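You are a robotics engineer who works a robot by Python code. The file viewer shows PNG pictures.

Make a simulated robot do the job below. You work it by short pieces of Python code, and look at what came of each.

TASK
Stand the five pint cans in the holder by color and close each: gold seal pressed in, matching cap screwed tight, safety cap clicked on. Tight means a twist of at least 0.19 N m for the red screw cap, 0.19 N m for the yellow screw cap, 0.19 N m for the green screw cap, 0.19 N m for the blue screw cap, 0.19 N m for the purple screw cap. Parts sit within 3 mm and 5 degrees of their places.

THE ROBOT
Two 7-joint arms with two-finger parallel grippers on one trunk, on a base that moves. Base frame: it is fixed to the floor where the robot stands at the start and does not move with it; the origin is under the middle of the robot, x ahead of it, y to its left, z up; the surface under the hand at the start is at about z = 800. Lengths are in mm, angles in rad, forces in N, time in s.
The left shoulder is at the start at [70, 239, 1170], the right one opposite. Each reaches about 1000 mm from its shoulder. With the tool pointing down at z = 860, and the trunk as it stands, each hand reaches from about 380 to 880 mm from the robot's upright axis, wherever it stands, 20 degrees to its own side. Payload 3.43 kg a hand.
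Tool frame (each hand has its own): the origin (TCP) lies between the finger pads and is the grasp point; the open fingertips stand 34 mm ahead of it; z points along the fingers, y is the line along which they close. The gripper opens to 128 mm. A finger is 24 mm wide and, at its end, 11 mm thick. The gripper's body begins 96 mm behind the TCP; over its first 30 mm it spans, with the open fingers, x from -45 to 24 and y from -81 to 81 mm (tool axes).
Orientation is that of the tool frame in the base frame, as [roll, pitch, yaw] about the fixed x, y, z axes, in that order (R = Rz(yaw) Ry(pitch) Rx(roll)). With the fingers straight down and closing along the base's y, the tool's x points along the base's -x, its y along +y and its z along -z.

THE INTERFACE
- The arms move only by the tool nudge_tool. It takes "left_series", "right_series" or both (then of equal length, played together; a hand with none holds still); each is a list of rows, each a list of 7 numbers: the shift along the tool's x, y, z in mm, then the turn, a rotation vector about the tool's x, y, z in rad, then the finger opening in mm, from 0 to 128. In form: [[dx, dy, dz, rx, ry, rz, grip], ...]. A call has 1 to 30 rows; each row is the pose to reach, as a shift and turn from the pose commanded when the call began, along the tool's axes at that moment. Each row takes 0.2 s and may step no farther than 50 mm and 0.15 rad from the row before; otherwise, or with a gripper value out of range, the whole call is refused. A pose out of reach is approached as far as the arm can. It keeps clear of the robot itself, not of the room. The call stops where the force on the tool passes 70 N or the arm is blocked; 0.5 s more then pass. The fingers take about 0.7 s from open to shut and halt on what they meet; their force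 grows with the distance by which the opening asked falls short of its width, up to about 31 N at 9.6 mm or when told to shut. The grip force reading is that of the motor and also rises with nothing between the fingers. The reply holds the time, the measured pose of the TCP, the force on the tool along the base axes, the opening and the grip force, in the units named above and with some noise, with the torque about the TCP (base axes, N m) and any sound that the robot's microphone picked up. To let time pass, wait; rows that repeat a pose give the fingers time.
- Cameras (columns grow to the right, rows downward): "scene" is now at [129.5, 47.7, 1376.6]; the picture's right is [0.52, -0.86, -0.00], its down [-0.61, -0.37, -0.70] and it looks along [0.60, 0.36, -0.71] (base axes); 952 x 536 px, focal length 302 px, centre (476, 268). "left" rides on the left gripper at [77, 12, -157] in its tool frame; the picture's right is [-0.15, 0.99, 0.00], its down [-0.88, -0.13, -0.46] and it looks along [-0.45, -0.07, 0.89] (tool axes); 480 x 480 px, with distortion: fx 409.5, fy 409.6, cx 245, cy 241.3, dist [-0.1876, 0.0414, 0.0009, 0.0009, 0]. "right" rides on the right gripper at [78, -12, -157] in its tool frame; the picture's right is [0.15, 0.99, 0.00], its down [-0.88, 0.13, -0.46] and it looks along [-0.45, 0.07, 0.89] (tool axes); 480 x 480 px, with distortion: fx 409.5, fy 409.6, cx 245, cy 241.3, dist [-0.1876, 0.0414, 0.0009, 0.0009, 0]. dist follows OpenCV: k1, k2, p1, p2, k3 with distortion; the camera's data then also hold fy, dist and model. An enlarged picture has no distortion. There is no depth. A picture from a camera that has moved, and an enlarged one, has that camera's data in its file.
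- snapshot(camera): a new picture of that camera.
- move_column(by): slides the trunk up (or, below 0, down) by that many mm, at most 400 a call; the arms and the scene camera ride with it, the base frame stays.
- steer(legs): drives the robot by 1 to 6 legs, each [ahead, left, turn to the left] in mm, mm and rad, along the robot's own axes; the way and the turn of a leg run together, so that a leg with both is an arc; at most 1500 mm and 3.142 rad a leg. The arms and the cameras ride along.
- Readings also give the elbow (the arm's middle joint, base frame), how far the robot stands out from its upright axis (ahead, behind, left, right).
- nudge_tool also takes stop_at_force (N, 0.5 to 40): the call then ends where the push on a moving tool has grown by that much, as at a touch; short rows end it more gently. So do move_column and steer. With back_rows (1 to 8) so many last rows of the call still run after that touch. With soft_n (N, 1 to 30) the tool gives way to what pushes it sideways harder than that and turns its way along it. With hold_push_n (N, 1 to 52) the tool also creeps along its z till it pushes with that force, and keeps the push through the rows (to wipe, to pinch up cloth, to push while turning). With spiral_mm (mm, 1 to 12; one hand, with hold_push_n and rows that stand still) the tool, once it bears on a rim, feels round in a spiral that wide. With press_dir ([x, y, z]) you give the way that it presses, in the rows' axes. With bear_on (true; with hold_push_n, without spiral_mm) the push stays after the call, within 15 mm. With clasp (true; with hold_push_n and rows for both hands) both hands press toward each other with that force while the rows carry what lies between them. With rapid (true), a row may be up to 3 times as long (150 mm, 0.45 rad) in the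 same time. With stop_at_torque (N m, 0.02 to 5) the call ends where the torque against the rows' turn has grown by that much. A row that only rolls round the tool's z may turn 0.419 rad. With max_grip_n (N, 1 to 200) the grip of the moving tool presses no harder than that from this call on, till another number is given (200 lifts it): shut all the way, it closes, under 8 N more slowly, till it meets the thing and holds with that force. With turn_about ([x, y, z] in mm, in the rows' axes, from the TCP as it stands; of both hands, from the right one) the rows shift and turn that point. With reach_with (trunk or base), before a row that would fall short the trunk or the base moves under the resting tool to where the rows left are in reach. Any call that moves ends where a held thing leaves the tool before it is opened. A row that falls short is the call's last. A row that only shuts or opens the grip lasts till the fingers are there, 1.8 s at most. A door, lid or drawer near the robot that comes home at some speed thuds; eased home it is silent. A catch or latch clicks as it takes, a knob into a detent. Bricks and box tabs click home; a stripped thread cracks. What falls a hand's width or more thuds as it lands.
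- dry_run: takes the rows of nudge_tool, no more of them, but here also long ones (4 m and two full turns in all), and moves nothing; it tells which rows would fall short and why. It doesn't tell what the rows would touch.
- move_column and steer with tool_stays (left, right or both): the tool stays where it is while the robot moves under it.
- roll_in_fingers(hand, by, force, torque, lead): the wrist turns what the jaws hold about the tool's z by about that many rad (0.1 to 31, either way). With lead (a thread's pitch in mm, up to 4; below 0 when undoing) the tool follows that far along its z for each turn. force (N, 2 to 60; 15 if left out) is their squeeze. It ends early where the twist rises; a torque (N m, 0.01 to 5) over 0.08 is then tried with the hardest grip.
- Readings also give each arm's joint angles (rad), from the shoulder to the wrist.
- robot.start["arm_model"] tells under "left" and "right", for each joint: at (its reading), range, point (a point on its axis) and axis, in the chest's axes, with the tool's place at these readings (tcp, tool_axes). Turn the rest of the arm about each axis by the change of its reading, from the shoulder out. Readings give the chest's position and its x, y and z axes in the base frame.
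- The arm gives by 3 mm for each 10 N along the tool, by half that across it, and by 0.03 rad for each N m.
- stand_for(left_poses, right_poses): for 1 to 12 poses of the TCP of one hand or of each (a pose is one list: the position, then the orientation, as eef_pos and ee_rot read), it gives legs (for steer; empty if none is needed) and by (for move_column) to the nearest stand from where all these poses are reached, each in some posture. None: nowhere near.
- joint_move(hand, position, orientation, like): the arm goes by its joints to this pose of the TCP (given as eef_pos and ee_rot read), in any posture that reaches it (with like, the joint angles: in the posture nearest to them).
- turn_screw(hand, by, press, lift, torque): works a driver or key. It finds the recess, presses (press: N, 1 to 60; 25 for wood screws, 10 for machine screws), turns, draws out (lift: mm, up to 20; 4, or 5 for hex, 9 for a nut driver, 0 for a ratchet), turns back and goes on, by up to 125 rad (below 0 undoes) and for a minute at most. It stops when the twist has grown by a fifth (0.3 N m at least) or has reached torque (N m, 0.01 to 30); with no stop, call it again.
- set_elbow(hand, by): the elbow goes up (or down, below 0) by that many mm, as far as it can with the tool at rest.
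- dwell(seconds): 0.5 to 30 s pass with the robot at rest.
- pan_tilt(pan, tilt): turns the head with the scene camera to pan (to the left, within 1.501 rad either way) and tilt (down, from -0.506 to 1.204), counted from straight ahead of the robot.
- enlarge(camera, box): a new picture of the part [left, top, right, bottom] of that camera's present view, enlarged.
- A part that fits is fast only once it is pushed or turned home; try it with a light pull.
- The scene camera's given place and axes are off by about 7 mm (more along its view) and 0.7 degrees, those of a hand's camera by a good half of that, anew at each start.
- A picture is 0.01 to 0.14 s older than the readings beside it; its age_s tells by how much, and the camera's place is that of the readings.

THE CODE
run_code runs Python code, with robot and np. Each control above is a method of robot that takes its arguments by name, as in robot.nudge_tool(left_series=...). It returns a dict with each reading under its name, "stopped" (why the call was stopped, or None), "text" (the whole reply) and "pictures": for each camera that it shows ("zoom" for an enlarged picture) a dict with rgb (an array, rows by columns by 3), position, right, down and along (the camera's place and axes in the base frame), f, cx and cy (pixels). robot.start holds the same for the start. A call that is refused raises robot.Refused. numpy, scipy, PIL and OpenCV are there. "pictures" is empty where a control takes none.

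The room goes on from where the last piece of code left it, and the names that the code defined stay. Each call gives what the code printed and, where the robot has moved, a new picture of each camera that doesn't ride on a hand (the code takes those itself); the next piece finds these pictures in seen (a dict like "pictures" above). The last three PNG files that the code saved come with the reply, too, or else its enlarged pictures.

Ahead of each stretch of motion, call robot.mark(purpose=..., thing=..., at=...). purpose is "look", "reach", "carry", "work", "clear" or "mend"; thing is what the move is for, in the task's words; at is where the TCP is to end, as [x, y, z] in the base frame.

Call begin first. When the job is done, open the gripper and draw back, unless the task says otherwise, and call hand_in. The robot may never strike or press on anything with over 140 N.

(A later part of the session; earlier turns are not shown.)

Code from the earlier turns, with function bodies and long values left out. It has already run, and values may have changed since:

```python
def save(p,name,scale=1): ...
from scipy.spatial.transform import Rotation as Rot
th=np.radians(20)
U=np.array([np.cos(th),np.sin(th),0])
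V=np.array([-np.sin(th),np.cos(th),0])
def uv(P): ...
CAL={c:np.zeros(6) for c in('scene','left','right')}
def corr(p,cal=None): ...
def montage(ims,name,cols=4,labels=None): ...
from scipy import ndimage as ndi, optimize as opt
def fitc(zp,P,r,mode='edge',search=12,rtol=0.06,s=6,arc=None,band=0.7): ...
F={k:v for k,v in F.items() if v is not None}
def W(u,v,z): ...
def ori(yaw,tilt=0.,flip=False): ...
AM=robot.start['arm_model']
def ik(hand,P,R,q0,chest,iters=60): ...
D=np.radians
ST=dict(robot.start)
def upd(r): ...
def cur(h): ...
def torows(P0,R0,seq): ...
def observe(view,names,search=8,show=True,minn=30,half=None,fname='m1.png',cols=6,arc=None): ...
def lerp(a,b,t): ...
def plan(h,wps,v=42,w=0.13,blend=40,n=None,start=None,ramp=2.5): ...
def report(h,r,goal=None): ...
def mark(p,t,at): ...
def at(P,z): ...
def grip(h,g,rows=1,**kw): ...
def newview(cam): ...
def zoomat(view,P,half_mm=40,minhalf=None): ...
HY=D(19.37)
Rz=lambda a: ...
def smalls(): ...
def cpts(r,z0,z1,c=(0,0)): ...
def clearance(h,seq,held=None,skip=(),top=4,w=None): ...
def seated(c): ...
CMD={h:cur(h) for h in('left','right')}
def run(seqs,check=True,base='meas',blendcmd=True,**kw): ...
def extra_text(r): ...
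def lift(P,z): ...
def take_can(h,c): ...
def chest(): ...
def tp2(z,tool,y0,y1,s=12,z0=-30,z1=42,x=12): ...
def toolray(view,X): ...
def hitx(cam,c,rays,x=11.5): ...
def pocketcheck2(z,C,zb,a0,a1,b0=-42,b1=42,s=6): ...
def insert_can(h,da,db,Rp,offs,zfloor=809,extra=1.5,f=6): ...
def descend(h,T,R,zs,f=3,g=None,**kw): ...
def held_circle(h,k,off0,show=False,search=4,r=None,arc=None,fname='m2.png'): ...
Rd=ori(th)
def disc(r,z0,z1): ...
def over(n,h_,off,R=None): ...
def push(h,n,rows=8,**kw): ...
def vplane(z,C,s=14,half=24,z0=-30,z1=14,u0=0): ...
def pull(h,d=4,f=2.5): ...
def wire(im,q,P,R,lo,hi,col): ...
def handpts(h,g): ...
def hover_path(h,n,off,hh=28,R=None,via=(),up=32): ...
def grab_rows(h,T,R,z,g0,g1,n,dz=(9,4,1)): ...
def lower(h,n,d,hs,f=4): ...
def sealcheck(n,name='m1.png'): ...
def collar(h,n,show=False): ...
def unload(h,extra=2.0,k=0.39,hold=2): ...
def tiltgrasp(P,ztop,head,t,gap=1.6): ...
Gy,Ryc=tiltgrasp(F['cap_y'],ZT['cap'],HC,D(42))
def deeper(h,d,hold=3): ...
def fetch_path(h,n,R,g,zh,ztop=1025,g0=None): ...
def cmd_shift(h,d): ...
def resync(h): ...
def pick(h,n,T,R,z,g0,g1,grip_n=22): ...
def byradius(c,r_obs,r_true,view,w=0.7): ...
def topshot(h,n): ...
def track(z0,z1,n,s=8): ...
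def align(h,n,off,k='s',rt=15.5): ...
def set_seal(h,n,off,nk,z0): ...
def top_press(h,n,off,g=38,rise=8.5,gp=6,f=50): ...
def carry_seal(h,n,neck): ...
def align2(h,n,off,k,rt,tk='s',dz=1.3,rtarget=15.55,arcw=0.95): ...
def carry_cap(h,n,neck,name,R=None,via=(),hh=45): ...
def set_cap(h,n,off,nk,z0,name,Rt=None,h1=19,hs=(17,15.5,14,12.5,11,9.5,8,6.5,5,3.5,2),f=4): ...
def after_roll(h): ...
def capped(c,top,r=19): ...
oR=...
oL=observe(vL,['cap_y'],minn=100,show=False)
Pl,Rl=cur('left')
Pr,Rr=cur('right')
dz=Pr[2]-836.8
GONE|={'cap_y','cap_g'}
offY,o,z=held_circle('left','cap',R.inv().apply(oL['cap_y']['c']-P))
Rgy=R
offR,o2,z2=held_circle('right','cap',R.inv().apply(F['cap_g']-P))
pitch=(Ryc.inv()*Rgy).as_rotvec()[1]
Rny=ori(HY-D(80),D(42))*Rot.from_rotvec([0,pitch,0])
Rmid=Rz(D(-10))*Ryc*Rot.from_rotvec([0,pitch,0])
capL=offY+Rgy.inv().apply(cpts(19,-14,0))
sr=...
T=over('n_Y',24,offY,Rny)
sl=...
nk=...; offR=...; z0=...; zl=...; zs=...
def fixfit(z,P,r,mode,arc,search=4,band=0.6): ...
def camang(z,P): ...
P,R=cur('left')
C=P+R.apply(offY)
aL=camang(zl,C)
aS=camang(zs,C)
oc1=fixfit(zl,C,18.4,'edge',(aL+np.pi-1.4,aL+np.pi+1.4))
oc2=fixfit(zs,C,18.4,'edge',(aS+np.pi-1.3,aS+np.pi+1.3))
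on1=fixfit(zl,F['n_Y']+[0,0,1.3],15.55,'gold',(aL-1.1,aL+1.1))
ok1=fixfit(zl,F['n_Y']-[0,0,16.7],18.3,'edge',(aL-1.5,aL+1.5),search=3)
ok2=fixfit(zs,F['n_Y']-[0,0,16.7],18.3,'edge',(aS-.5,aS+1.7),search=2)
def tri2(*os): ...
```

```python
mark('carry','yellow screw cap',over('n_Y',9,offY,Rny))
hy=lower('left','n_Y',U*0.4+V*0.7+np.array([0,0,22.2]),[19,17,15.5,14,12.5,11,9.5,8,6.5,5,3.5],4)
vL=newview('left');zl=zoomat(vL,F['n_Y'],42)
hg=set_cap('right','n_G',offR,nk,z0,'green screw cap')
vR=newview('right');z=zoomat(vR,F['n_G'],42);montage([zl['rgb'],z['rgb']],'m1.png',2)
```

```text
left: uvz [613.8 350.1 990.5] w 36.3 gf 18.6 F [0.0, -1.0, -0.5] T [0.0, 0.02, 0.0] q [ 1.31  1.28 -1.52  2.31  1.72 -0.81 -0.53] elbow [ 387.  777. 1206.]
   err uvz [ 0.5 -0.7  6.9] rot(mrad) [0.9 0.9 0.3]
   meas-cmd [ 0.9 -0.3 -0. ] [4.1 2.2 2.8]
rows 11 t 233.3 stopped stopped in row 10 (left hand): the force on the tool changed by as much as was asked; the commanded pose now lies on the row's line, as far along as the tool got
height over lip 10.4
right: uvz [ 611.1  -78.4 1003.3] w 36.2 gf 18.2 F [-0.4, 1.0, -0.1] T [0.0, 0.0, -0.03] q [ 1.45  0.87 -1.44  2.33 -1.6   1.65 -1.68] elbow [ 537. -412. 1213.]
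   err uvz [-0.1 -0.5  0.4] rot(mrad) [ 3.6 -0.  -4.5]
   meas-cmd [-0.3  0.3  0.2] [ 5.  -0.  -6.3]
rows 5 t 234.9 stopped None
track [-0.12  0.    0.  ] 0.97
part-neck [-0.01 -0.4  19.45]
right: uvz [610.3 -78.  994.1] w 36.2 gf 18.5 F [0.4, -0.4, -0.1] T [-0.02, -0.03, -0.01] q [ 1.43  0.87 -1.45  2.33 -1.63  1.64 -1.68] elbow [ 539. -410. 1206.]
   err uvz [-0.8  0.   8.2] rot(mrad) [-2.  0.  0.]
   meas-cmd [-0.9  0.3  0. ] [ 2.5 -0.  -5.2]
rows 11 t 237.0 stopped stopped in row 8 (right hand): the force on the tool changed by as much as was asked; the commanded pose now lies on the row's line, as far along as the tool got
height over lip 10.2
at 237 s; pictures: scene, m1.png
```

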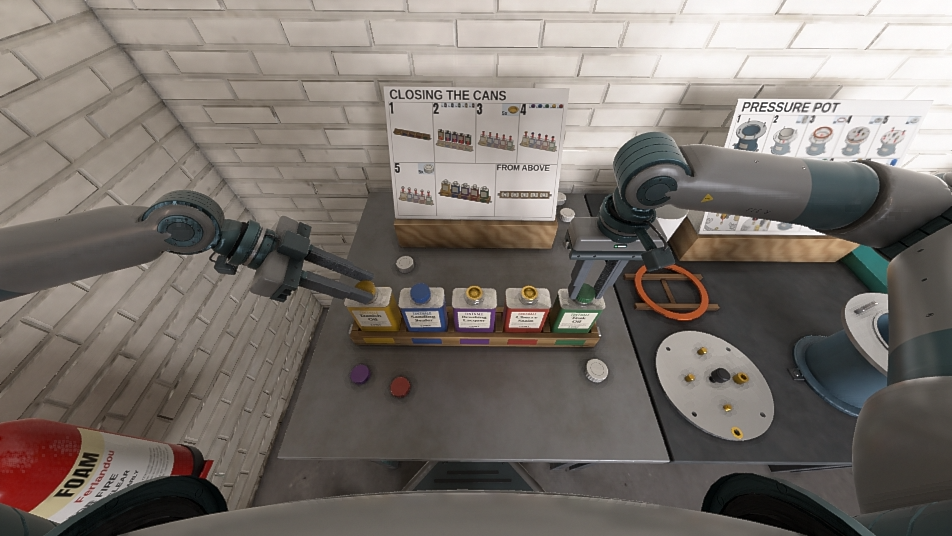

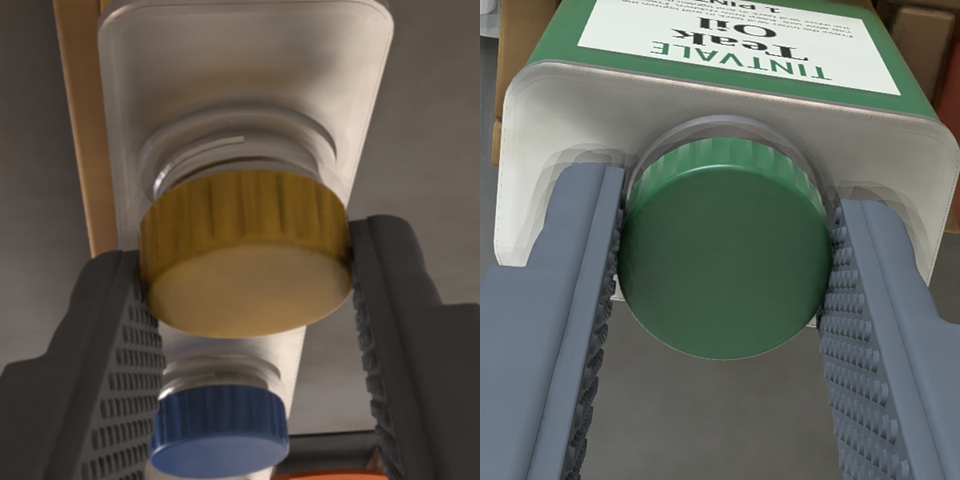

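```python
def screw(h,n,name,tq=0.28):
    mark('work',name,at(F[n],987))
    P0,R0=cur(h)
    r=upd(robot.roll_in_fingers(hand=h,by=16,force=20,torque=tq,lead=4));report(h,r);print(r['time_s']);extra_text(r)
    P,R=cur(h);print('moved',uv(P-P0),'turn',(R0.inv()*R).as_rotvec());after_roll(h);return r
r=screw('right','n_G','green screw cap');capped('g',3.5)
mark('reach','yellow screw cap',at(F['n_Y'],993))
r=grip('left',52)
Rv=ori(HY-D(20));C=F['n_Y']+[0,0,10]
P,R=CMD['left'];offn=np.array([0,0,23.3]);seq=[]
for t in np.linspace(0,1,11)[1:]:
    t=t*t*(3-2*t)*0.5+t*0.5
    Rt=Rot.from_rotvec((Rv*R.inv()).as_rotvec()*t)*R;o_=R.inv().apply(C-P)*(1-t)+offn*t
    seq.append((C-Rt.apply(o_)+[0,0,3*np.sin(np.pi*t)],Rt,52))
print([round((b[1]*a[1].inv()).magnitude(),2) for a,b in zip(seq,seq[1:])])
capped('y',10);clearance('left',seq)
```

```text
right: uvz [611.  -77.6 989. ] w 55.2 gf 0.0 F [0.3, -0.4, 0.8] T [0.01, -0.01, 0.03] q [ 1.2   0.82 -1.17  2.33 -1.68  1.84  0.14] elbow [ 536. -396. 1143.]
271.5
   >> fingers rolled: 7.854
   >> strokes: 5
   >> stopped: the twist at the wrist rose to the torque asked for
moved [ 0.71  0.49 -5.1 ] turn [ 0.   -0.01  1.82]
left: uvz [613.9 349.6 992.3] w 52.4 gf 0.1 F [0.4, -0.2, -0.6] T [0.0, -0.04, -0.01] q [ 1.31  1.28 -1.52  2.3   1.73 -0.81 -0.53] elbow [ 385.  773. 1209.]
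stopped None
[0.11, 0.13, 0.15, 0.16, 0.16, 0.15, 0.13, 0.11, 0.08]
clear: [((5.7, 4), ('fingers', 'neck_y')), ((13.6, 4), ('fingers', 'can_y')), ((26.9, 9), ('fingers', 'can_b')), ((44.7, 8), ('fingers', 'neck_b'))]
at 272 s; pictures: scene
```

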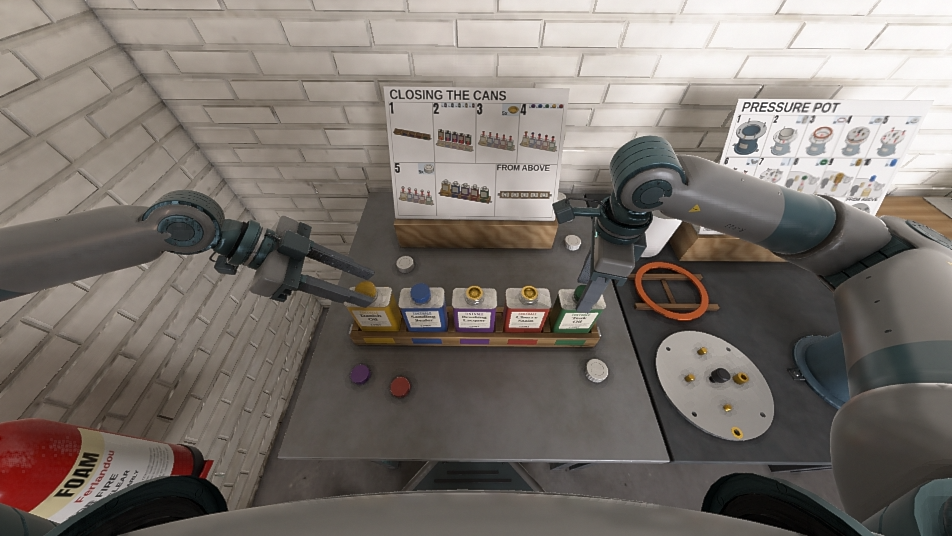

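```python
Rv=ori(HY-D(80));seq=[];P,R=CMD['left']
for t in np.linspace(0,1,9)[1:]:
    t=t*t*(3-2*t)*0.5+t*0.5
    Rt=Rot.from_rotvec((Rv*R.inv()).as_rotvec()*t)*R;o_=R.inv().apply(C-P)*(1-t)+offn*t
    seq.append((C-Rt.apply(o_)+[0,0,2*np.sin(np.pi*t)],Rt,54))
for a in(20,30,40,50): print(a,end=' ');clearance('right',[(at(F['w_3'],z),ori(th+D(a)),56) for z in(837,860,900,950)],skip=('table','w_3'),top=2)
R3=ori(th+D(30))
sr=fetch_path('right','w_3',R3,56,862,1020)
sr=plan('right',[(at(CMD['right'][0],1020),None),(at(F['w_3'],1000)-U*25-V*8,R3,56),(at(F['w_3'],900),R3,56),lift(F['w_3'],862)],blend=[18,60,20],w=0.145,start=CMD['right'])
if clearance('right',sr,skip=('table','w_3'))>6:
    r=run({'left':seq,'right':sr},base='cmd')
    vL=newview('left');P,R=cur('left');o=fitc(zoomat(vL,C,40),C,18.5,'edge',search=4,rtol=0.03);print('yellow cap in tool',R.inv().apply(o['c']-P),o['r'],o['n'])
    vR=newview('right');oR=observe(vR,['w_3','w_2'],minn=55,show=False)
    montage([zoomat(vL,C,42)['rgb'],o['vis'],vR['rgb']],'m1.png',3)
```

```text
20 clear: [((12.7, 0), ('fingers', 'block')), ((14.8, 0), ('body', 'board'))]
30 clear: [((10.3, 0), ('body', 'board')), ((14.2, 0), ('fingers', 'block'))]
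40 clear: [((11.4, 0), ('body', 'board')), ((18.7, 0), ('fingers', 'block'))]
50 clear: [((16.4, 0), ('body', 'board')), ((25.9, 0), ('fingers', 'block'))]
clear: [((7.6, 0), ('fingers', 'neck_g')), ((14.2, 20), ('fingers', 'block')), ((16.6, 21), ('body', 'board')), ((20.4, 0), ('fingers', 'can_g'))]
left: uvz [614.9 337.  994.9] w 53.8 gf 0.1 F [-0.3, 0.8, -0.9] T [-0.02, 0.0, 0.0] q [ 1.58  0.83 -1.62  2.31  1.54 -1.53  0.08] elbow [ 548.  668. 1246.]
   err uvz [-0.3 -0.4  1.3] rot(mrad) [1.9 0.9 5.6]
   meas-cmd [-0.3 -0.4  1.1] [1.6 0.8 4.9]
right: uvz [ 880.1 -149.9  859.8] w 55.2 gf 0.1 F [1.1, 0.0, -0.7] T [0.0, -0.01, -0.01] q [ 1.34  0.62 -1.56  1.27 -1.72  1.39 -3.  ] elbow [ 596. -329. 1161.]
   err uvz [-1.6 -1.8 -2.2] rot(mrad) [ 1.9 -2.4 -2.1]
   meas-cmd [-0.8 -0.9 -1.1] [ 0.9 -1.2 -1. ]
rows 22 t 277.5 stopped None
yellow cap in tool [ 1.76 -1.07 24.59] 18.324348435841127 62
w_3 115 [-1.  -0.5] 13.45 72 | w_2 115 [-4.6  3.2] 14.03 34 |
at 278 s; pictures: scene, m1.png
```

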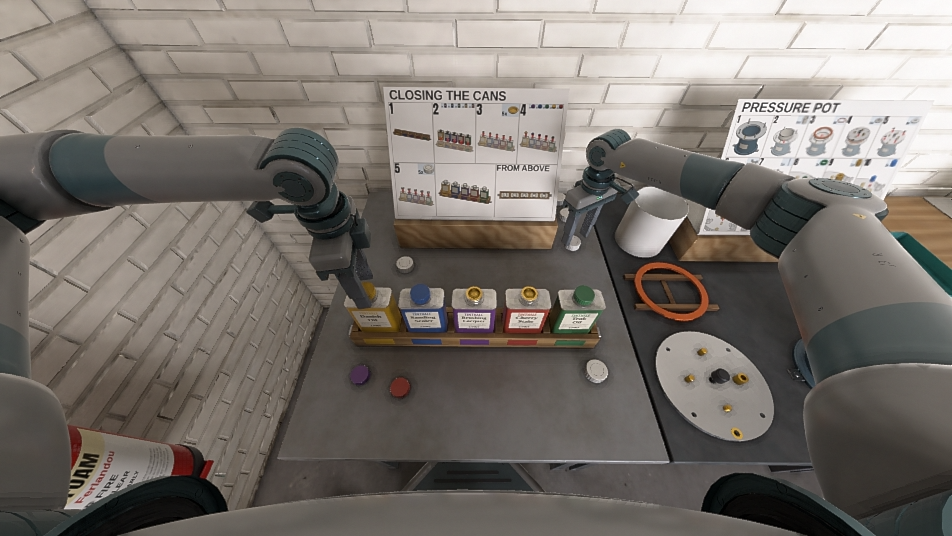

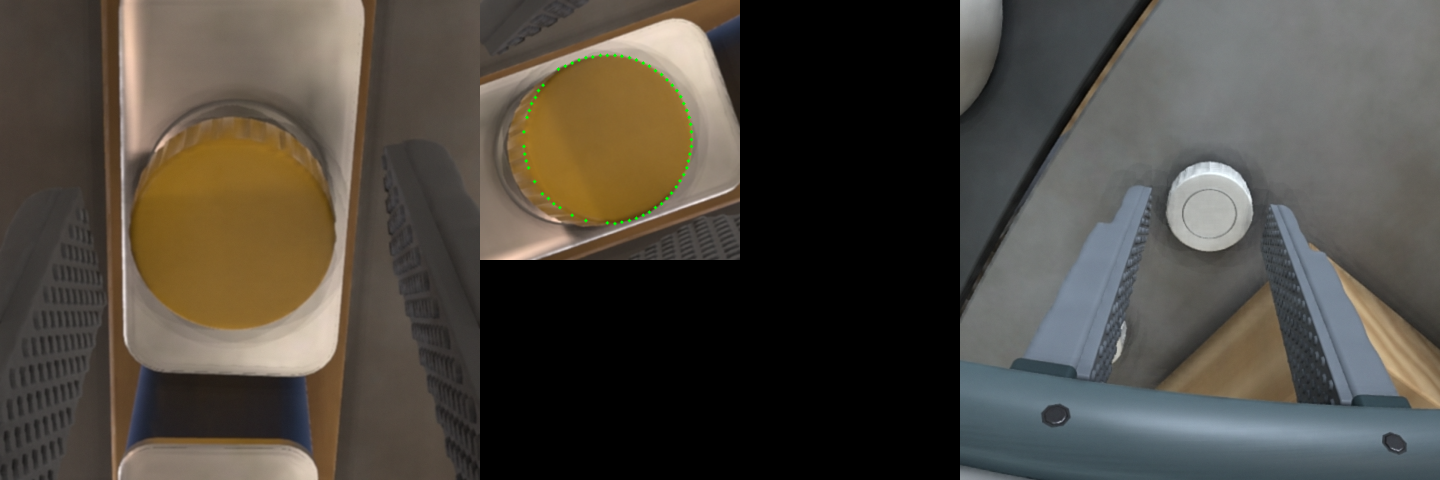

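```python
P,R=cur('left');T=P+R.apply([1.1,-0.8,2.0])
r=run({'left':[(T,R,46),(T,R,42),(T,R,0)]},max_grip_n=20)
r=screw('left','n_Y','yellow screw cap');capped('y',3.5)
vS=newview('scene');zs=zoomat(vS,F['n_P'],150);save(zs,'c.png')
vL=newview('left');z=zoomat(vL,F['n_Y'],42);ims=sealcheck('n_Y')+sealcheck('n_G')[1:];montage(ims+[z['rgb']],'m1.png',4)
```

```text
left: uvz [615.5 336.5 993.3] w 36.2 gf 18.0 F [-0.1, -0.5, 0.1] T [0.01, -0.01, -0.01] q [ 1.57  0.83 -1.62  2.31  1.53 -1.53  0.08] elbow [ 549.  668. 1246.]
   err uvz [ 1.6 -1.5  0.4] rot(mrad) [-1.3  1.8 -1. ]
   meas-cmd [ 1.2 -1.7  1.4] [0.3 2.3 3.5]
rows 3 t 278.7 stopped None
left: uvz [614.7 336.6 990. ] w 55.3 gf 0.1 F [0.5, 0.1, -0.4] T [0.01, 0.01, 0.04] q [ 1.35  0.81 -1.36  2.32  1.49 -1.73 -0.58] elbow [ 549.  663. 1184.]
313.1
   >> fingers rolled: 7.54
   >> strokes: 5
   >> stopped: the twist at the wrist rose to the torque asked for
moved [-0.82  0.09 -3.3 ] turn [0.   0.02 0.66]
at 313 s; pictures: scene, c.png, m1.png
```

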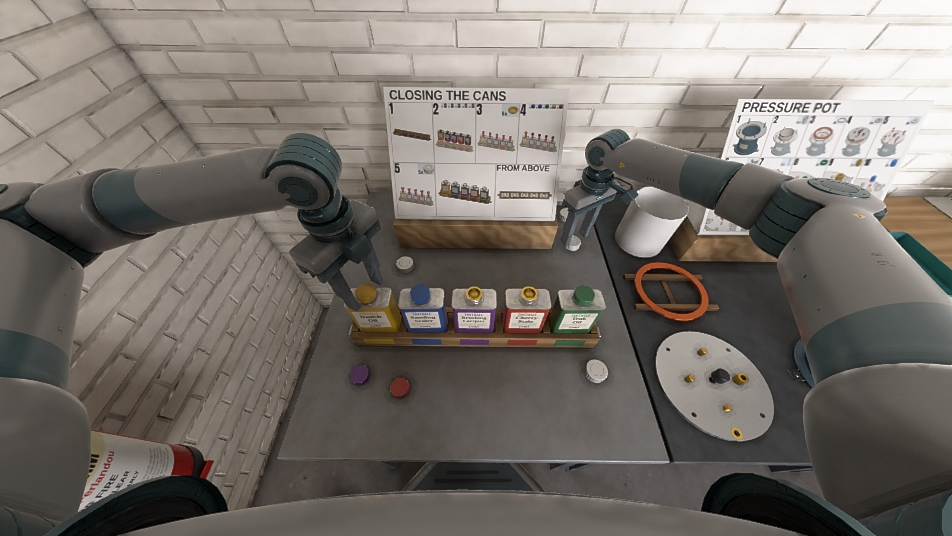

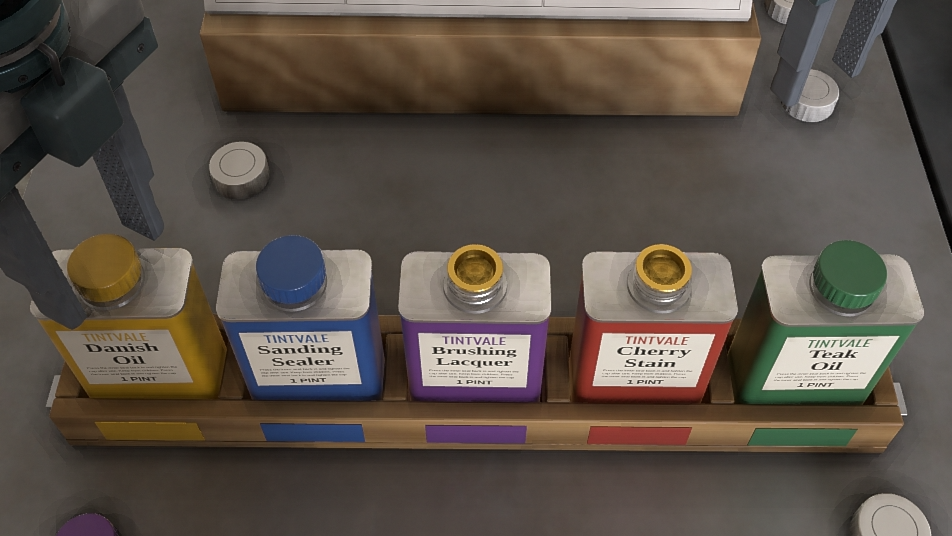

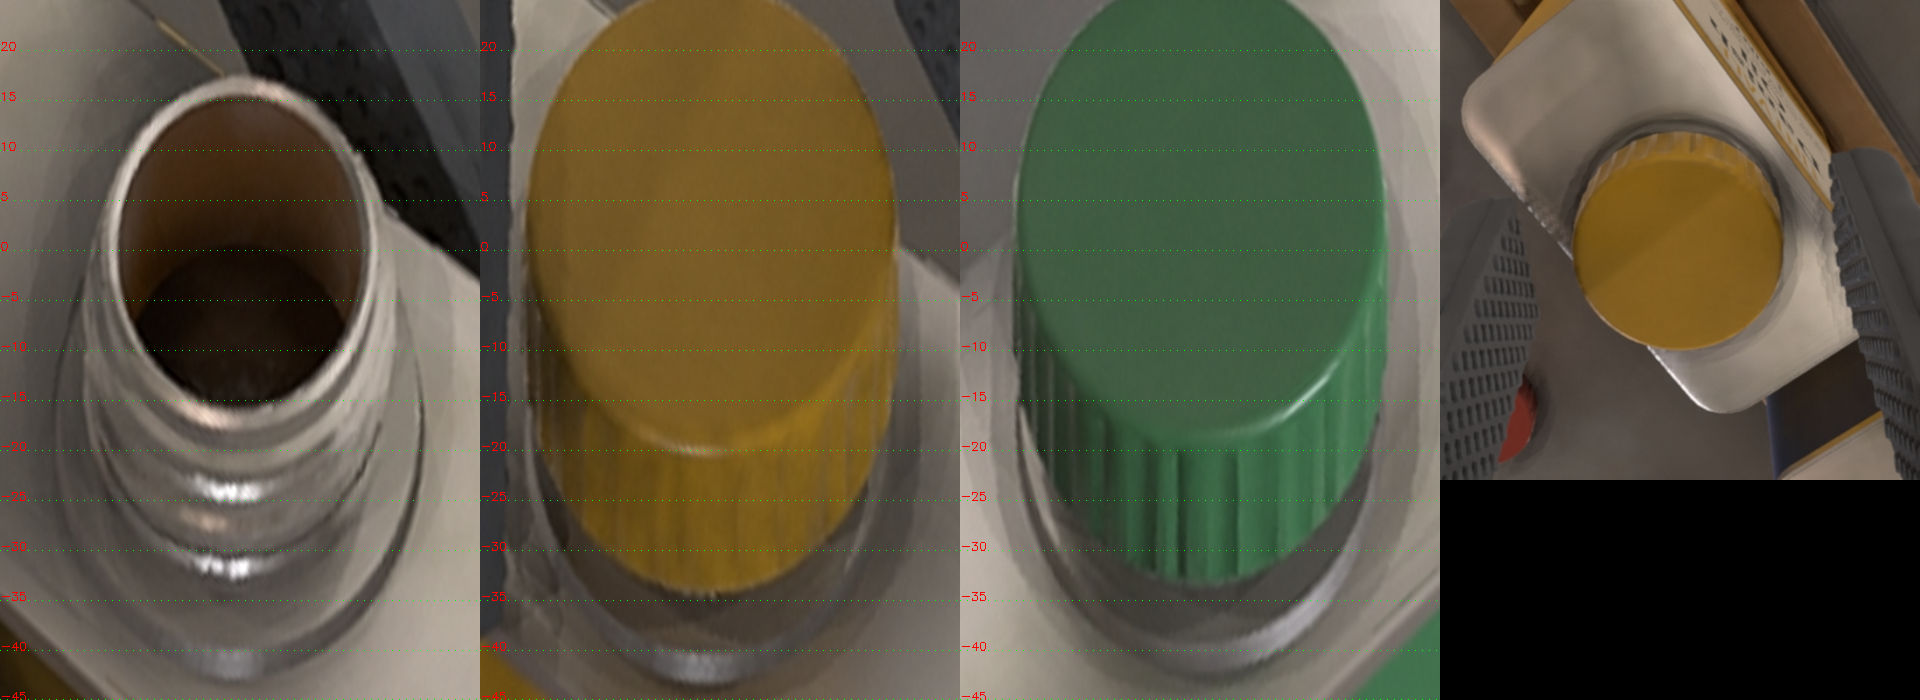

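```python
ch=chest()
def dry(h,seq,start=None):
    t=robot.dry_run(**{h+'_series':torows(*(start or CMD[h]),seq)})['text'];print('dry:',t);return 'short' not in t
q=np.array(ST['left_joint angles'])
for n in('cap_p','cap_r'):
    for z in(837,856,880,920):
        qq,e,pts=ik('left',at(F[n],z),ori(th-D(60)),q,ch);print(n,z,round(e,1),qq)
Rp2=ori(th-D(60));P=CMD['left'][0]
s=plan('left',[(at(P,1008),None),(W(555,375,1000),Rp2,52),(at(F['cap_p'],868)+U*6,Rp2,50),lift(F['cap_p'],854)],blend=[10,25,10],start=CMD['left'])
clearance('left',s,skip=('table',));dry('left',s)
s2=s+[(at(F['cap_p'],837),Rp2,50),(W(540,300,880),Rp2,50),(at(F['cap_r'],854),Rp2,50),(at(F['cap_r'],837),Rp2,50)];dry('left',s2);print(len(s))
```

```text
cap_p 837 0.0 [ 0.93  0.95 -1.49  2.47  1.   -1.58  0.45]
cap_p 856 20.0 [ 0.93  0.94 -1.41  2.45  1.08 -1.62  0.42]
cap_p 880 29.1 [ 0.97  0.94 -1.37  2.46  1.16 -1.65  0.42]
cap_p 920 40.6 [ 1.04  0.94 -1.3   2.48  1.3  -1.71  0.43]
cap_r 837 13.9 [ 0.91  0.67 -1.51  2.46  0.98 -1.74  0.68]
cap_r 856 22.6 [ 0.94  0.66 -1.48  2.47  1.05 -1.77  0.69]
cap_r 880 32.0 [ 0.98  0.64 -1.44  2.48  1.14 -1.79  0.71]
cap_r 920 75.9 [ 1.02  0.6  -1.31  2.41  1.32 -1.87  0.68]
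clear: [((5.3, 6), ('fingers', 'neck_y')), ((9.1, 13), ('fingers', 'cap_p')), ((10.9, 9), ('fingers', 'can_y')), ((15.6, 13), ('body', 'can_y'))]
dry: left hand would fall short: row 11, 12 (row 11: joint 4 at its end (1 is at the shoulder); short by 41.0 mm and 0.0 rad; another posture of the arm reaches the last pose; with reach_with the robot looks for a place from which the rows are in reach)
dry: left hand would fall short: row 11, 12, 17 (row 11: joint 4 at its end (1 is at the shoulder); short by 41.0 mm and 0.0 rad; another posture of the arm reaches the last pose; with reach_with the robot looks for a place from which the rows are in reach)
14
at 313 s; pictures: scene
```

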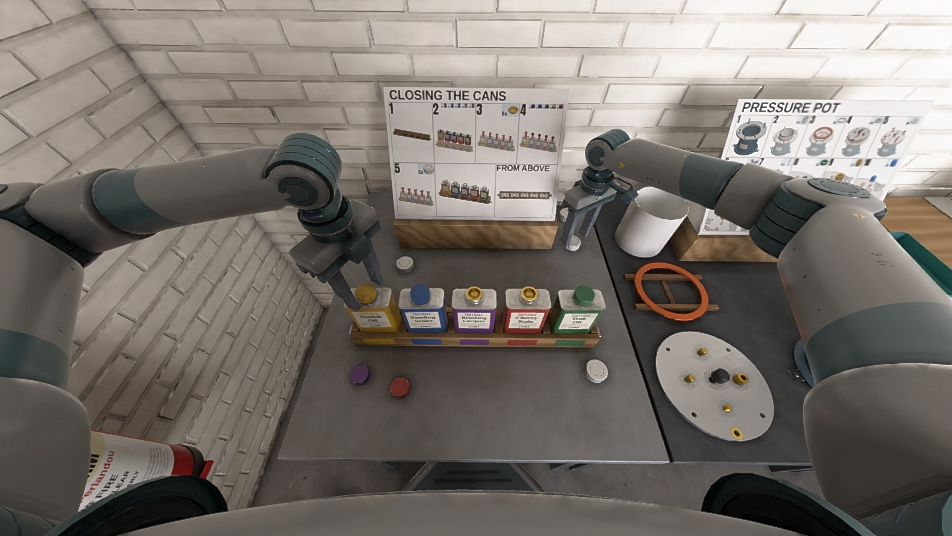

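```python
def shoulder(h): return ch[1]@np.array(AM[h]['point'][1])+ch[0]
def ease(h,seq,d0=317,d1=330):
    out=[];S_=shoulder(h)
    for P,R,g in seq:
        dmin=np.interp(P[2],[837,885],[d0,d1]);rad=at(P-S_,0);rad/=np.linalg.norm(rad);ax=np.cross([0,0,1],rad)
        for t in np.arange(0,0.4,0.002):
            Rt=Rot.from_rotvec(ax*t)*R
            if np.linalg.norm(P+Rt.apply([0,0,-236])-S_)>=dmin: break
        out.append((P,Rt,g))
    return out
for n in('cap_p','cap_r'): print(n,np.linalg.norm(at(F[n],837+236)-shoulder('left')))
Rp2=ori(th-D(60));P=CMD['left'][0]
s=ease('left',plan('left',[(at(P,1012),None),(W(545,385,1005),Rp2,52),(at(F['cap_p'],875),Rp2,50),lift(F['cap_p'],853)],blend=[10,25,10],v=36,start=CMD['left']))
print([round(np.degrees(np.arccos(-x[1].apply([0,0,1])[2])),1) for x in s])
clearance('left',s,skip=('table',),top=6);dry('left',s)
```

```text
cap_p 324.0235822436136
cap_r 315.62262178686507
[np.float64(1.0), np.float64(0.9), np.float64(0.8), np.float64(0.7), np.float64(0.6), np.float64(0.5), np.float64(0.3), np.float64(1.7), np.float64(4.1), np.float64(6.6), np.float64(7.6), np.float64(7.7), np.float64(6.5), np.float64(3.1), np.float64(1.6)]
clear: [((7.3, 14), ('fingers', 'cap_p')), ((8.4, 0), ('fingers', 'neck_y')), ((11.9, 14), ('body', 'can_y')), ((19.7, 0), ('fingers', 'can_y')), ((24.4, 12), ('body', 'neck_y')), ((30.8, 14), ('fingers', 'holder'))]
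dry: every row is in reach
at 313 s; pictures: scene
```

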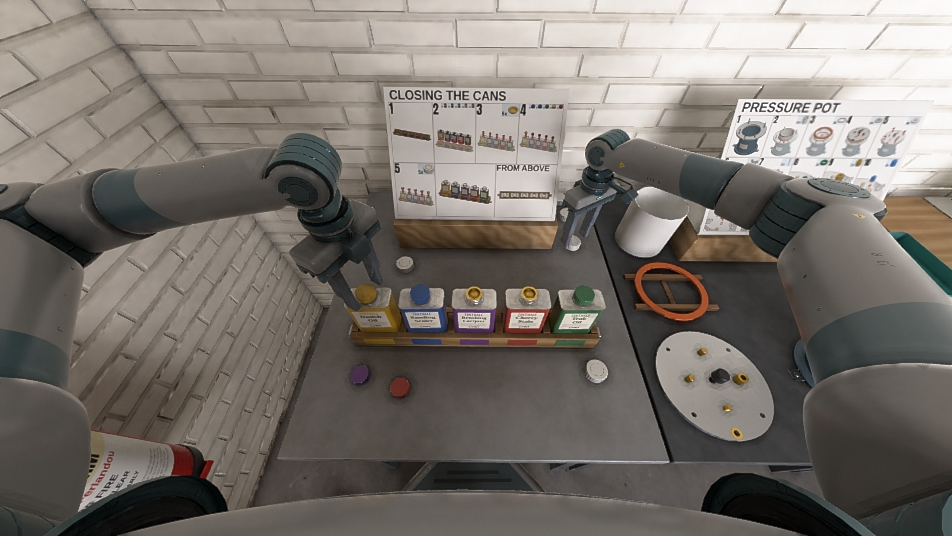

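```python
Rp2=ori(th-D(20));P=CMD['left'][0]
s=ease('left',plan('left',[(at(P,1012),None),(W(540,385,1005),ori(th-D(70)),52),(at(F['cap_p'],885),Rp2,50),lift(F['cap_p'],855)],blend=[10,25,12],v=36,w=0.125,start=CMD['left']))
if clearance('left',s,skip=('table',),top=6)>6:
    mark('reach','purple screw cap',at(F['cap_p'],837))
    r=run({'left':s},base='cmd')
    if r:
        vL=newview('left');oL=observe(vL,['cap_p'],minn=100);P,R=cur('left');print('cap - tool',uv(oL['cap_p']['c']-P))
```

```text
clear: [((8.4, 0), ('fingers', 'neck_y')), ((9.3, 17), ('fingers', 'cap_p')), ((19.7, 0), ('fingers', 'can_y')), ((27.2, 16), ('body', 'can_y')), ((35.2, 17), ('fingers', 'cap_r')), ((36.5, 15), ('body', 'neck_y'))]
left: uvz [508.6 369.4 853.9] w 51.0 gf 0.0 F [-0.4, -0.3, 0.3] T [-0.04, 0.0, 0.0] q [ 1.    0.95 -1.5   2.49  1.09 -1.6   1.17] elbow [ 469.  705. 1102.]
   err uvz [-0.2  0.5 -1.1] rot(mrad) [2.  1.5 1.7]
   meas-cmd [-0.1  0.3 -0.6] [1.  0.7 0.9]
rows 18 t 317.2 stopped None
cap_p 120 [-1.  -1.1] 18.73 50 | 
cap - tool [ -1.05  -1.25 -40.64]
at 317 s; pictures: scene, m1.png
```

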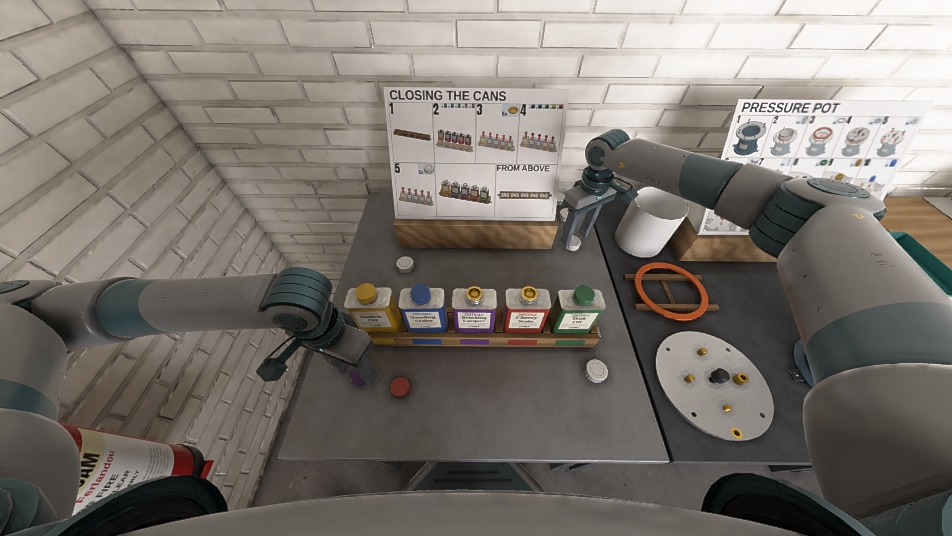

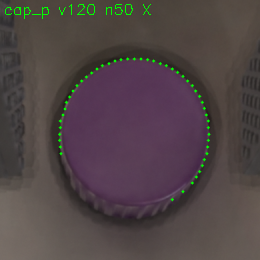

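```python
def carry_cap_front(h,n,neck,name,via):
    P,Rn=cur(h);off,o,z=held_circle(h,'cap',Rn.inv().apply(F[n]-P))
    T=over(neck,45,off,Rd);P=CMD[h][0]
    s=ease(h,plan(h,[lift(P,P[2]+35),(via,Rd),(T+[0,0,25],Rd),(T,Rd)],blend=[15,60,12],v=38,start=CMD[h]))
    if clearance(h,s,disc(19,off[2],off[2]+14),w=37,skip=('table',))<8: return None
    mark('carry',name,over(neck,10,off))
    if run({h:s},base='cmd') is None: return None
    return align2(h,neck,off,'cap',None)
r=pick('left','cap_p',oL['cap_p']['c'],Rp2,836.8,50,46)
if 34<ST['left_width']<39: res=carry_cap_front('left','cap_p','n_P','purple screw cap',W(535,230,1040))
```

```text
left: uvz [508.4 368.9 836.2] w 36.1 gf 18.9 F [0.1, -0.6, 0.2] T [0.0, 0.02, 0.01] q [ 0.96  0.95 -1.52  2.49  0.99 -1.58  1.18] elbow [ 461.  706. 1093.]
   err uvz [ 0.8  0.7 -0.6] rot(mrad) [ 3.  -2.2 -2.6]
   meas-cmd [ 0.5  0.6 -0.8] [ 2.7 -1.  -1.1]
rows 5 t 319.2 stopped None
held cap in tool [-0.59 -0.01 22.94] r 18.4 n 54 rms 0.13
clear: [((27.9, 1), ('body', 'can_y')), ((30.6, 12), ('held', 'neck_p')), ((33.2, 2), ('body', 'neck_y')), ((33.7, 12), ('fingers', 'neck_p'))]
left: uvz [ 611.1  132.3 1028.3] w 36.1 gf 18.9 F [-0.7, 0.0, 0.2] T [-0.02, -0.01, -0.04] q [ 1.5   0.28 -1.45  2.11  1.56 -1.7   1.82] elbow [ 652.  466. 1225.]
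   err uvz [-0.5  1.8  0. ] rot(mrad) [ 2.6 -2.  -0.5]
   meas-cmd [-0.4  1.3  0. ] [ 1.9 -1.5 -0.4]
rows 13 t 323.1 stopped None
held cap in tool [-0.15  0.03 22.94] r 18.36 n 49 rms 0.1
neck seen [0.23 1.26 0.  ] r 13.96 58 off [-0.15  0.03 22.94] part-neck [-1.11  0.61 45.05]
at 323 s; pictures: scene, m1.png
```

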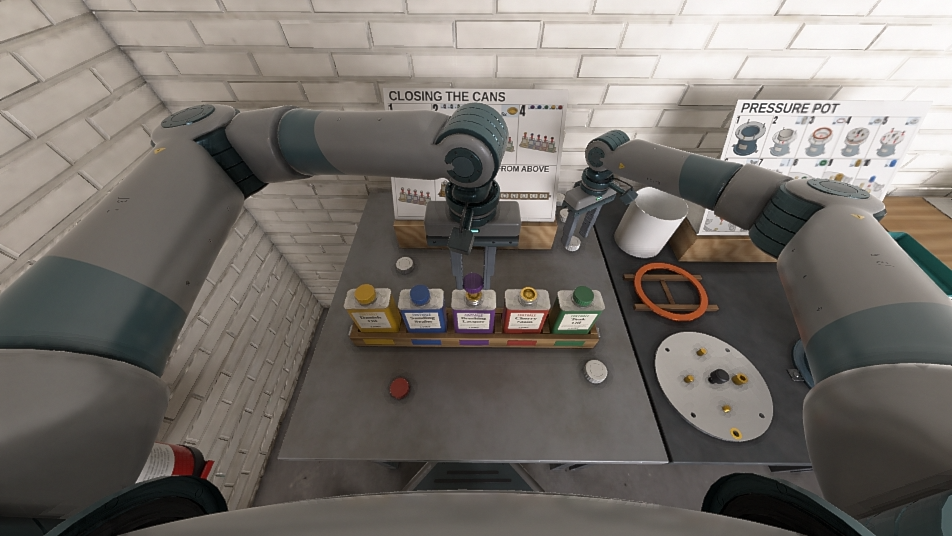

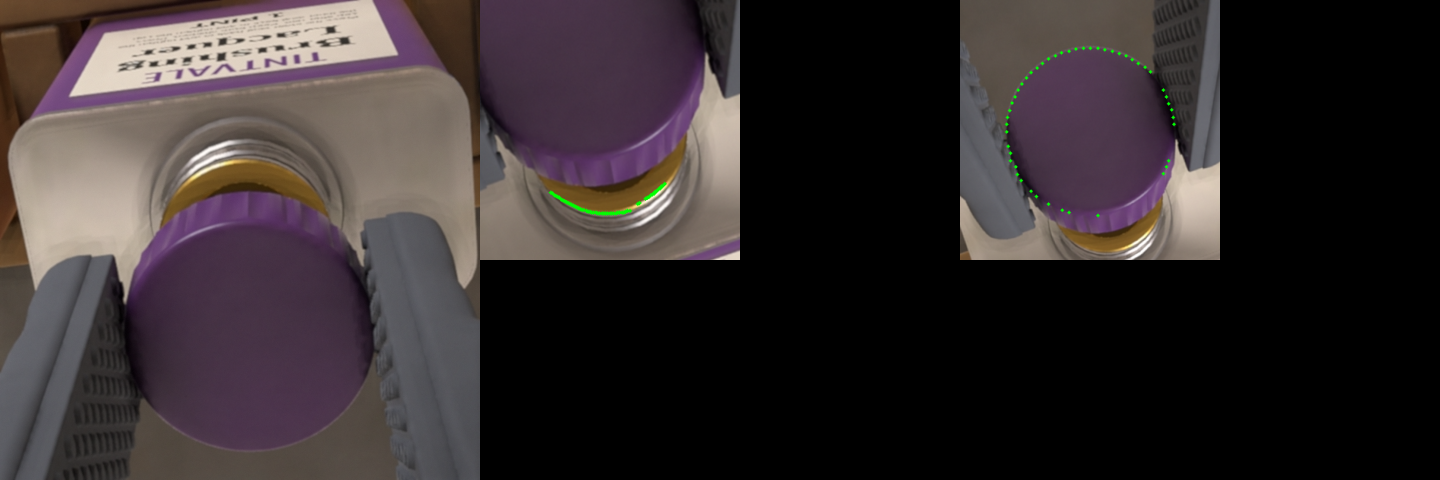

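```python
offL,nk,z0=res
def collarfit(z,n,guess):
    a=camang(z,F[n]);o=fixfit(z,at(guess,F[n][2]-16.7),18.2,'edge',(a-1.4,a+1.4),search=1.6,band=0.5);print('collar',uv(o['cf']-F[n]),round(o['r'],2),o['n']);return o
o=collarfit(z0,'n_P',nk);montage([o['vis']],'m2.png')
if np.hypot(*(o['cf']-nk)[:2])<1.5:
    nk=at((nk+o['cf'])/2,nk[2])
    hp=set_cap('left','n_P',offL,nk,z0,'purple screw cap')
    if hp is not None and hp<11.5: r=screw('left','n_P','purple screw cap');capped('p',3.5)
    vL=newview('left');z=zoomat(vL,F['n_P'],42);ims=sealcheck('n_P');montage(ims+[z['rgb']],'m1.png',3)
```

```text
collar [  0.53   0.79 -16.7 ] 18.23 57
left: uvz [ 611.2  131.5 1003.3] w 36.1 gf 18.6 F [-0.3, -0.8, -0.2] T [-0.02, 0.01, 0.0] q [ 1.47  0.28 -1.48  2.11  1.51 -1.68  1.81] elbow [ 654.  464. 1207.]
   err uvz [-1.2 -0.   1. ] rot(mrad) [ 2.6 -2.  -0.5]
   meas-cmd [-1.2  1.1  0.9] [ 3.6 -2.8 -0.7]
rows 5 t 324.6 stopped None
track [-0.5  -0.12 -0.  ] 0.94
part-neck [-0.62  0.17 20.05]
left: uvz [612.7 130.1 991.3] w 36.1 gf 18.8 F [-0.5, -0.7, -0.5] T [-0.05, 0.0, 0.03] q [ 1.45  0.28 -1.49  2.1   1.48 -1.67  1.81] elbow [ 653.  462. 1200.]
   err uvz [ 0.9 -1.2  6. ] rot(mrad) [0. 0. 0.]
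   meas-cmd [-0.2 -0.1  0. ] [ 3.  -2.3 -0.5]
rows 11 t 326.9 stopped stopped in row 9 (left hand): the force on the tool changed by as much as was asked; the commanded pose now lies on the row's line, as far along as the tool got
height over lip 8.0
left: uvz [613.3 130.4 987.8] w 55.0 gf 0.0 F [0.0, -0.4, -0.7] T [0.01, 0.02, 0.02] q [ 1.41  0.28 -1.46  2.1   1.47 -1.71  0.08] elbow [ 652.  463. 1184.]
360.9
   >> fingers rolled: 7.941
   >> strokes: 5
   >> stopped: the twist at the wrist rose to the torque asked for
moved [ 0.55  0.33 -3.5 ] turn [0.01 0.01 1.71]
at 361 s; pictures: scene, m2.png, m1.png
```

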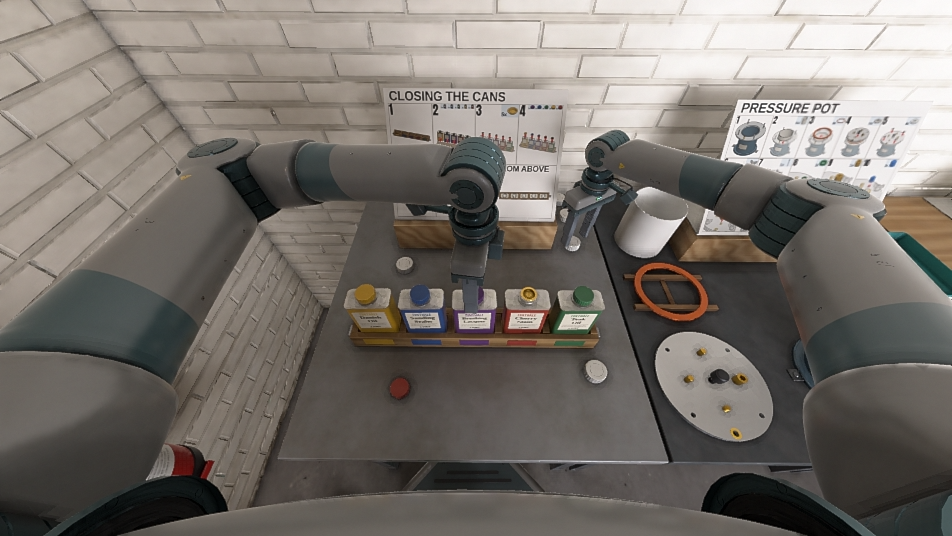

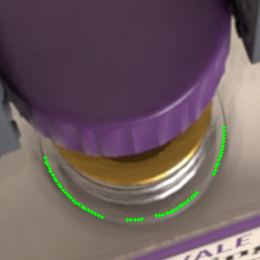

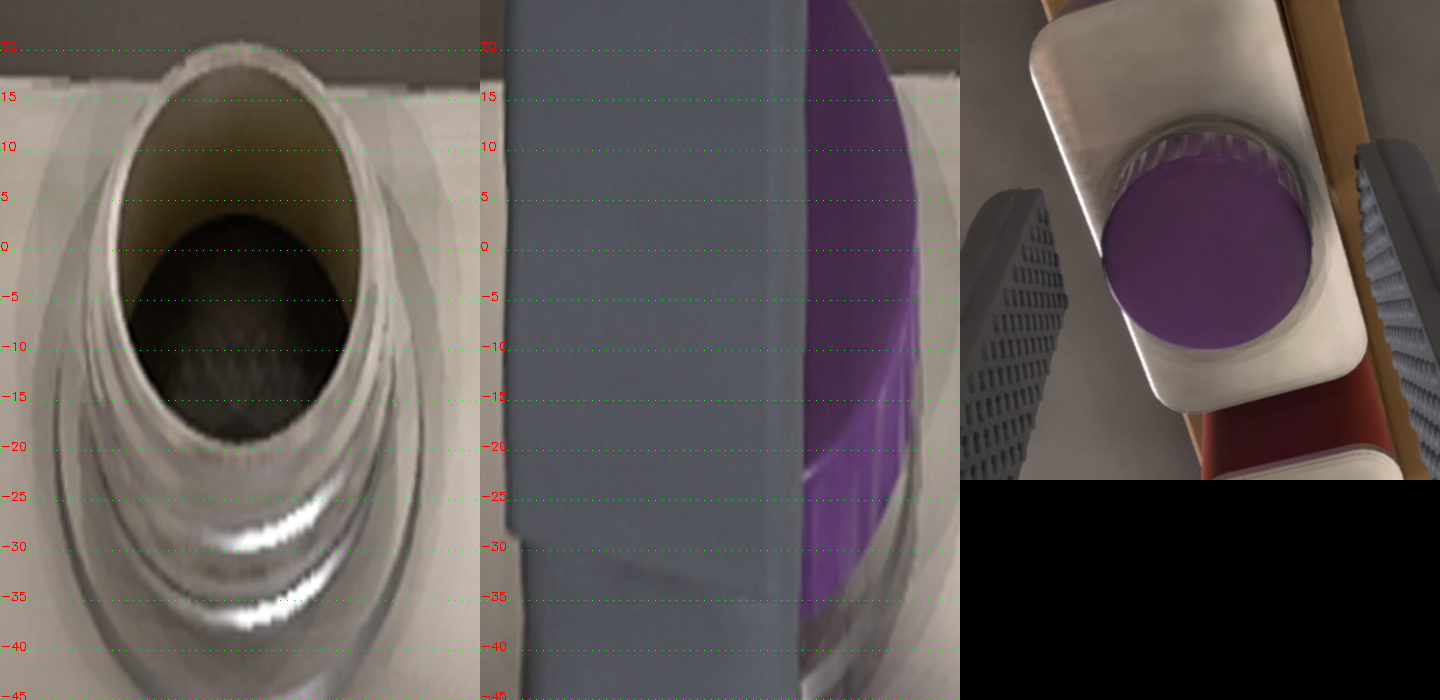

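```python
ch=chest();Rp2=ori(th-D(10));P=CMD['left'][0]
s=ease('left',plan('left',[(at(P,1012),None),(W(525,200,1005),ori(th-D(55)),52),(at(F['cap_r'],885),Rp2,50),lift(F['cap_r'],855)],blend=[10,35,12],v=36,w=0.125,start=CMD['left']),d0=315)
print([round(np.degrees(np.arccos(-x[1].apply([0,0,1])[2])),1) for x in s])
if clearance('left',s,skip=('table',),top=6)>6 and dry('left',s+[(at(F['cap_r'],836.5),Rp2,50)]):
    mark('reach','red screw cap',at(F['cap_r'],837))
    r=run({'left':s},base='cmd')
    if r:
        vL=newview('left');oL=observe(vL,['cap_r'],minn=100);P,R=cur('left');print('cap - tool',uv(oL['cap_r']['c']-P))
```

```text
[np.float64(0.4), np.float64(0.4), np.float64(0.3), np.float64(0.3), np.float64(0.2), np.float64(0.1), np.float64(0.1), np.float64(0.0), np.float64(2.3), np.float64(4.7), np.float64(6.6), np.float64(8.1), np.float64(9.4), np.float64(9.6), np.float64(5.7), np.float64(4.2)]
clear: [((7.7, 0), ('fingers', 'neck_p')), ((9.2, 15), ('fingers', 'cap_r')), ((18.4, 0), ('fingers', 'can_p')), ((25.3, 5), ('fingers', 'neck_b')), ((30.0, 6), ('fingers', 'can_b')), ((50.1, 0), ('fingers', 'can_r'))]
dry: every row is in reach
left: uvz [481.  283.9 854.5] w 50.6 gf 0.0 F [0.5, 0.6, -0.2] T [0.03, 0.01, 0.0] q [ 1.11  0.66 -1.68  2.49  1.11 -1.63  1.66] elbow [ 558.  611. 1090.]
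   err uvz [-1.9  2.1 -0.5] rot(mrad) [-6.2  0.2 -1. ]
   meas-cmd [-0.9  1.1 -0.2] [-3.1  0.1 -0.5]
rows 16 t 364.8 stopped None
cap_r 127 [-1.  -0.9] 18.67 57 | 
cap - tool [  0.64  -2.59 -41.24]
at 365 s; pictures: scene, m1.png
```

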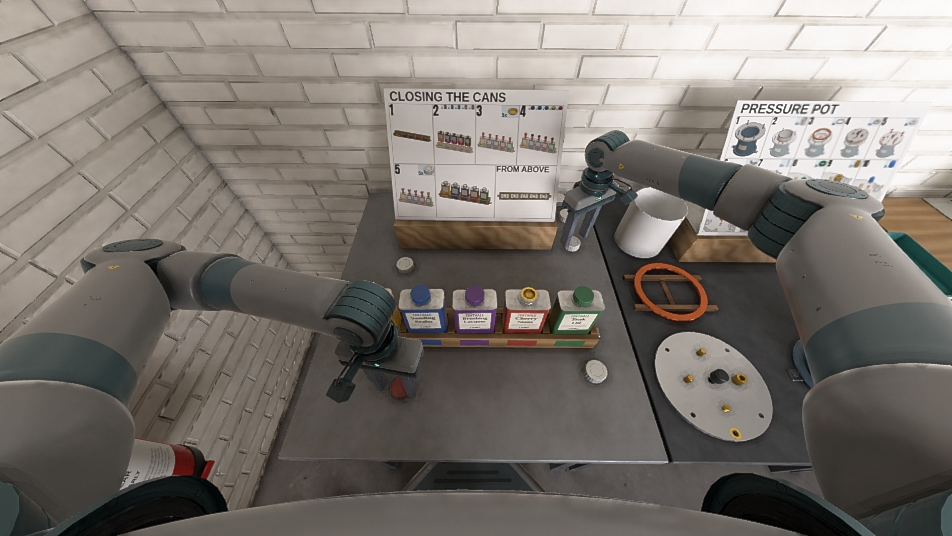

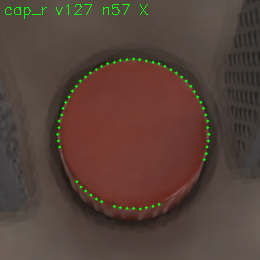

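```python
T=oL['cap_r']['c']+V*0.5;P,R=cur('left');seq=[]
for t,g in((0.4,50),(0.75,50),(1,46),(1,0),(1,0)):
    p,R_,_=lerp((P,R,0),(at(T,836.6),Rp2,0),t);seq.append((p,R_,g))
r=run({'left':seq},max_grip_n=22)
if r and 34<ST['left_width']<39:
    GONE.add('cap_r');smalls()
    res=carry_cap_front('left','cap_r','n_R','red screw cap',W(530,130,1040))
    offL,nk,z0=res;o=collarfit(z0,'n_R',nk);montage([o['vis']],'m2.png')
```

```text
left: uvz [482.9 279.5 837.8] w 36.2 gf 18.3 F [-0.3, 0.2, 0.4] T [0.0, 0.01, -0.01] q [ 1.07  0.65 -1.72  2.5   0.97 -1.63  1.68] elbow [ 548.  609. 1073.]
   err uvz [ 1.3 -2.3  1.2] rot(mrad) [ 5.5 -1.  -3.9]
   meas-cmd [ 0.2 -0.9  0.6] [ 1.6 -0.6 -2.9]
rows 5 t 367.2 stopped None
held cap in tool [ 0.12 -0.13 24.54] r 18.76 n 56 rms 0.13
clear: [((30.6, 13), ('held', 'neck_r')), ((35.3, 13), ('fingers', 'neck_r')), ((47.4, 8), ('held', 'neck_p')), ((48.6, 13), ('held', 'can_r'))]
left: uvz [ 611.6   25.  1028.8] w 36.2 gf 17.7 F [0.0, 0.1, -1.3] T [-0.03, -0.02, -0.02] q [ 1.51  0.04 -1.47  1.88  1.54 -1.69  1.84] elbow [ 663.  356. 1227.]
   err uvz [-0.8 -0.3 -1.1] rot(mrad) [-0.6 -3.  -0.5]
   meas-cmd [-0.6 -0.2 -0.8] [-0.4 -2.2 -0.4]
rows 14 t 371.2 stopped None
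held cap in tool [-0.08 -0.29 24.54] r 18.26 n 52 rms 0.13
neck seen [-0.89  0.85  0.  ] r 14.05 60 off [-0.08 -0.29 24.54] part-neck [ 0.4  -1.36 43.95]
collar [ -1.42   0.13 -16.7 ] 17.73 71
at 371 s; pictures: scene, m1.png, m2.png
```

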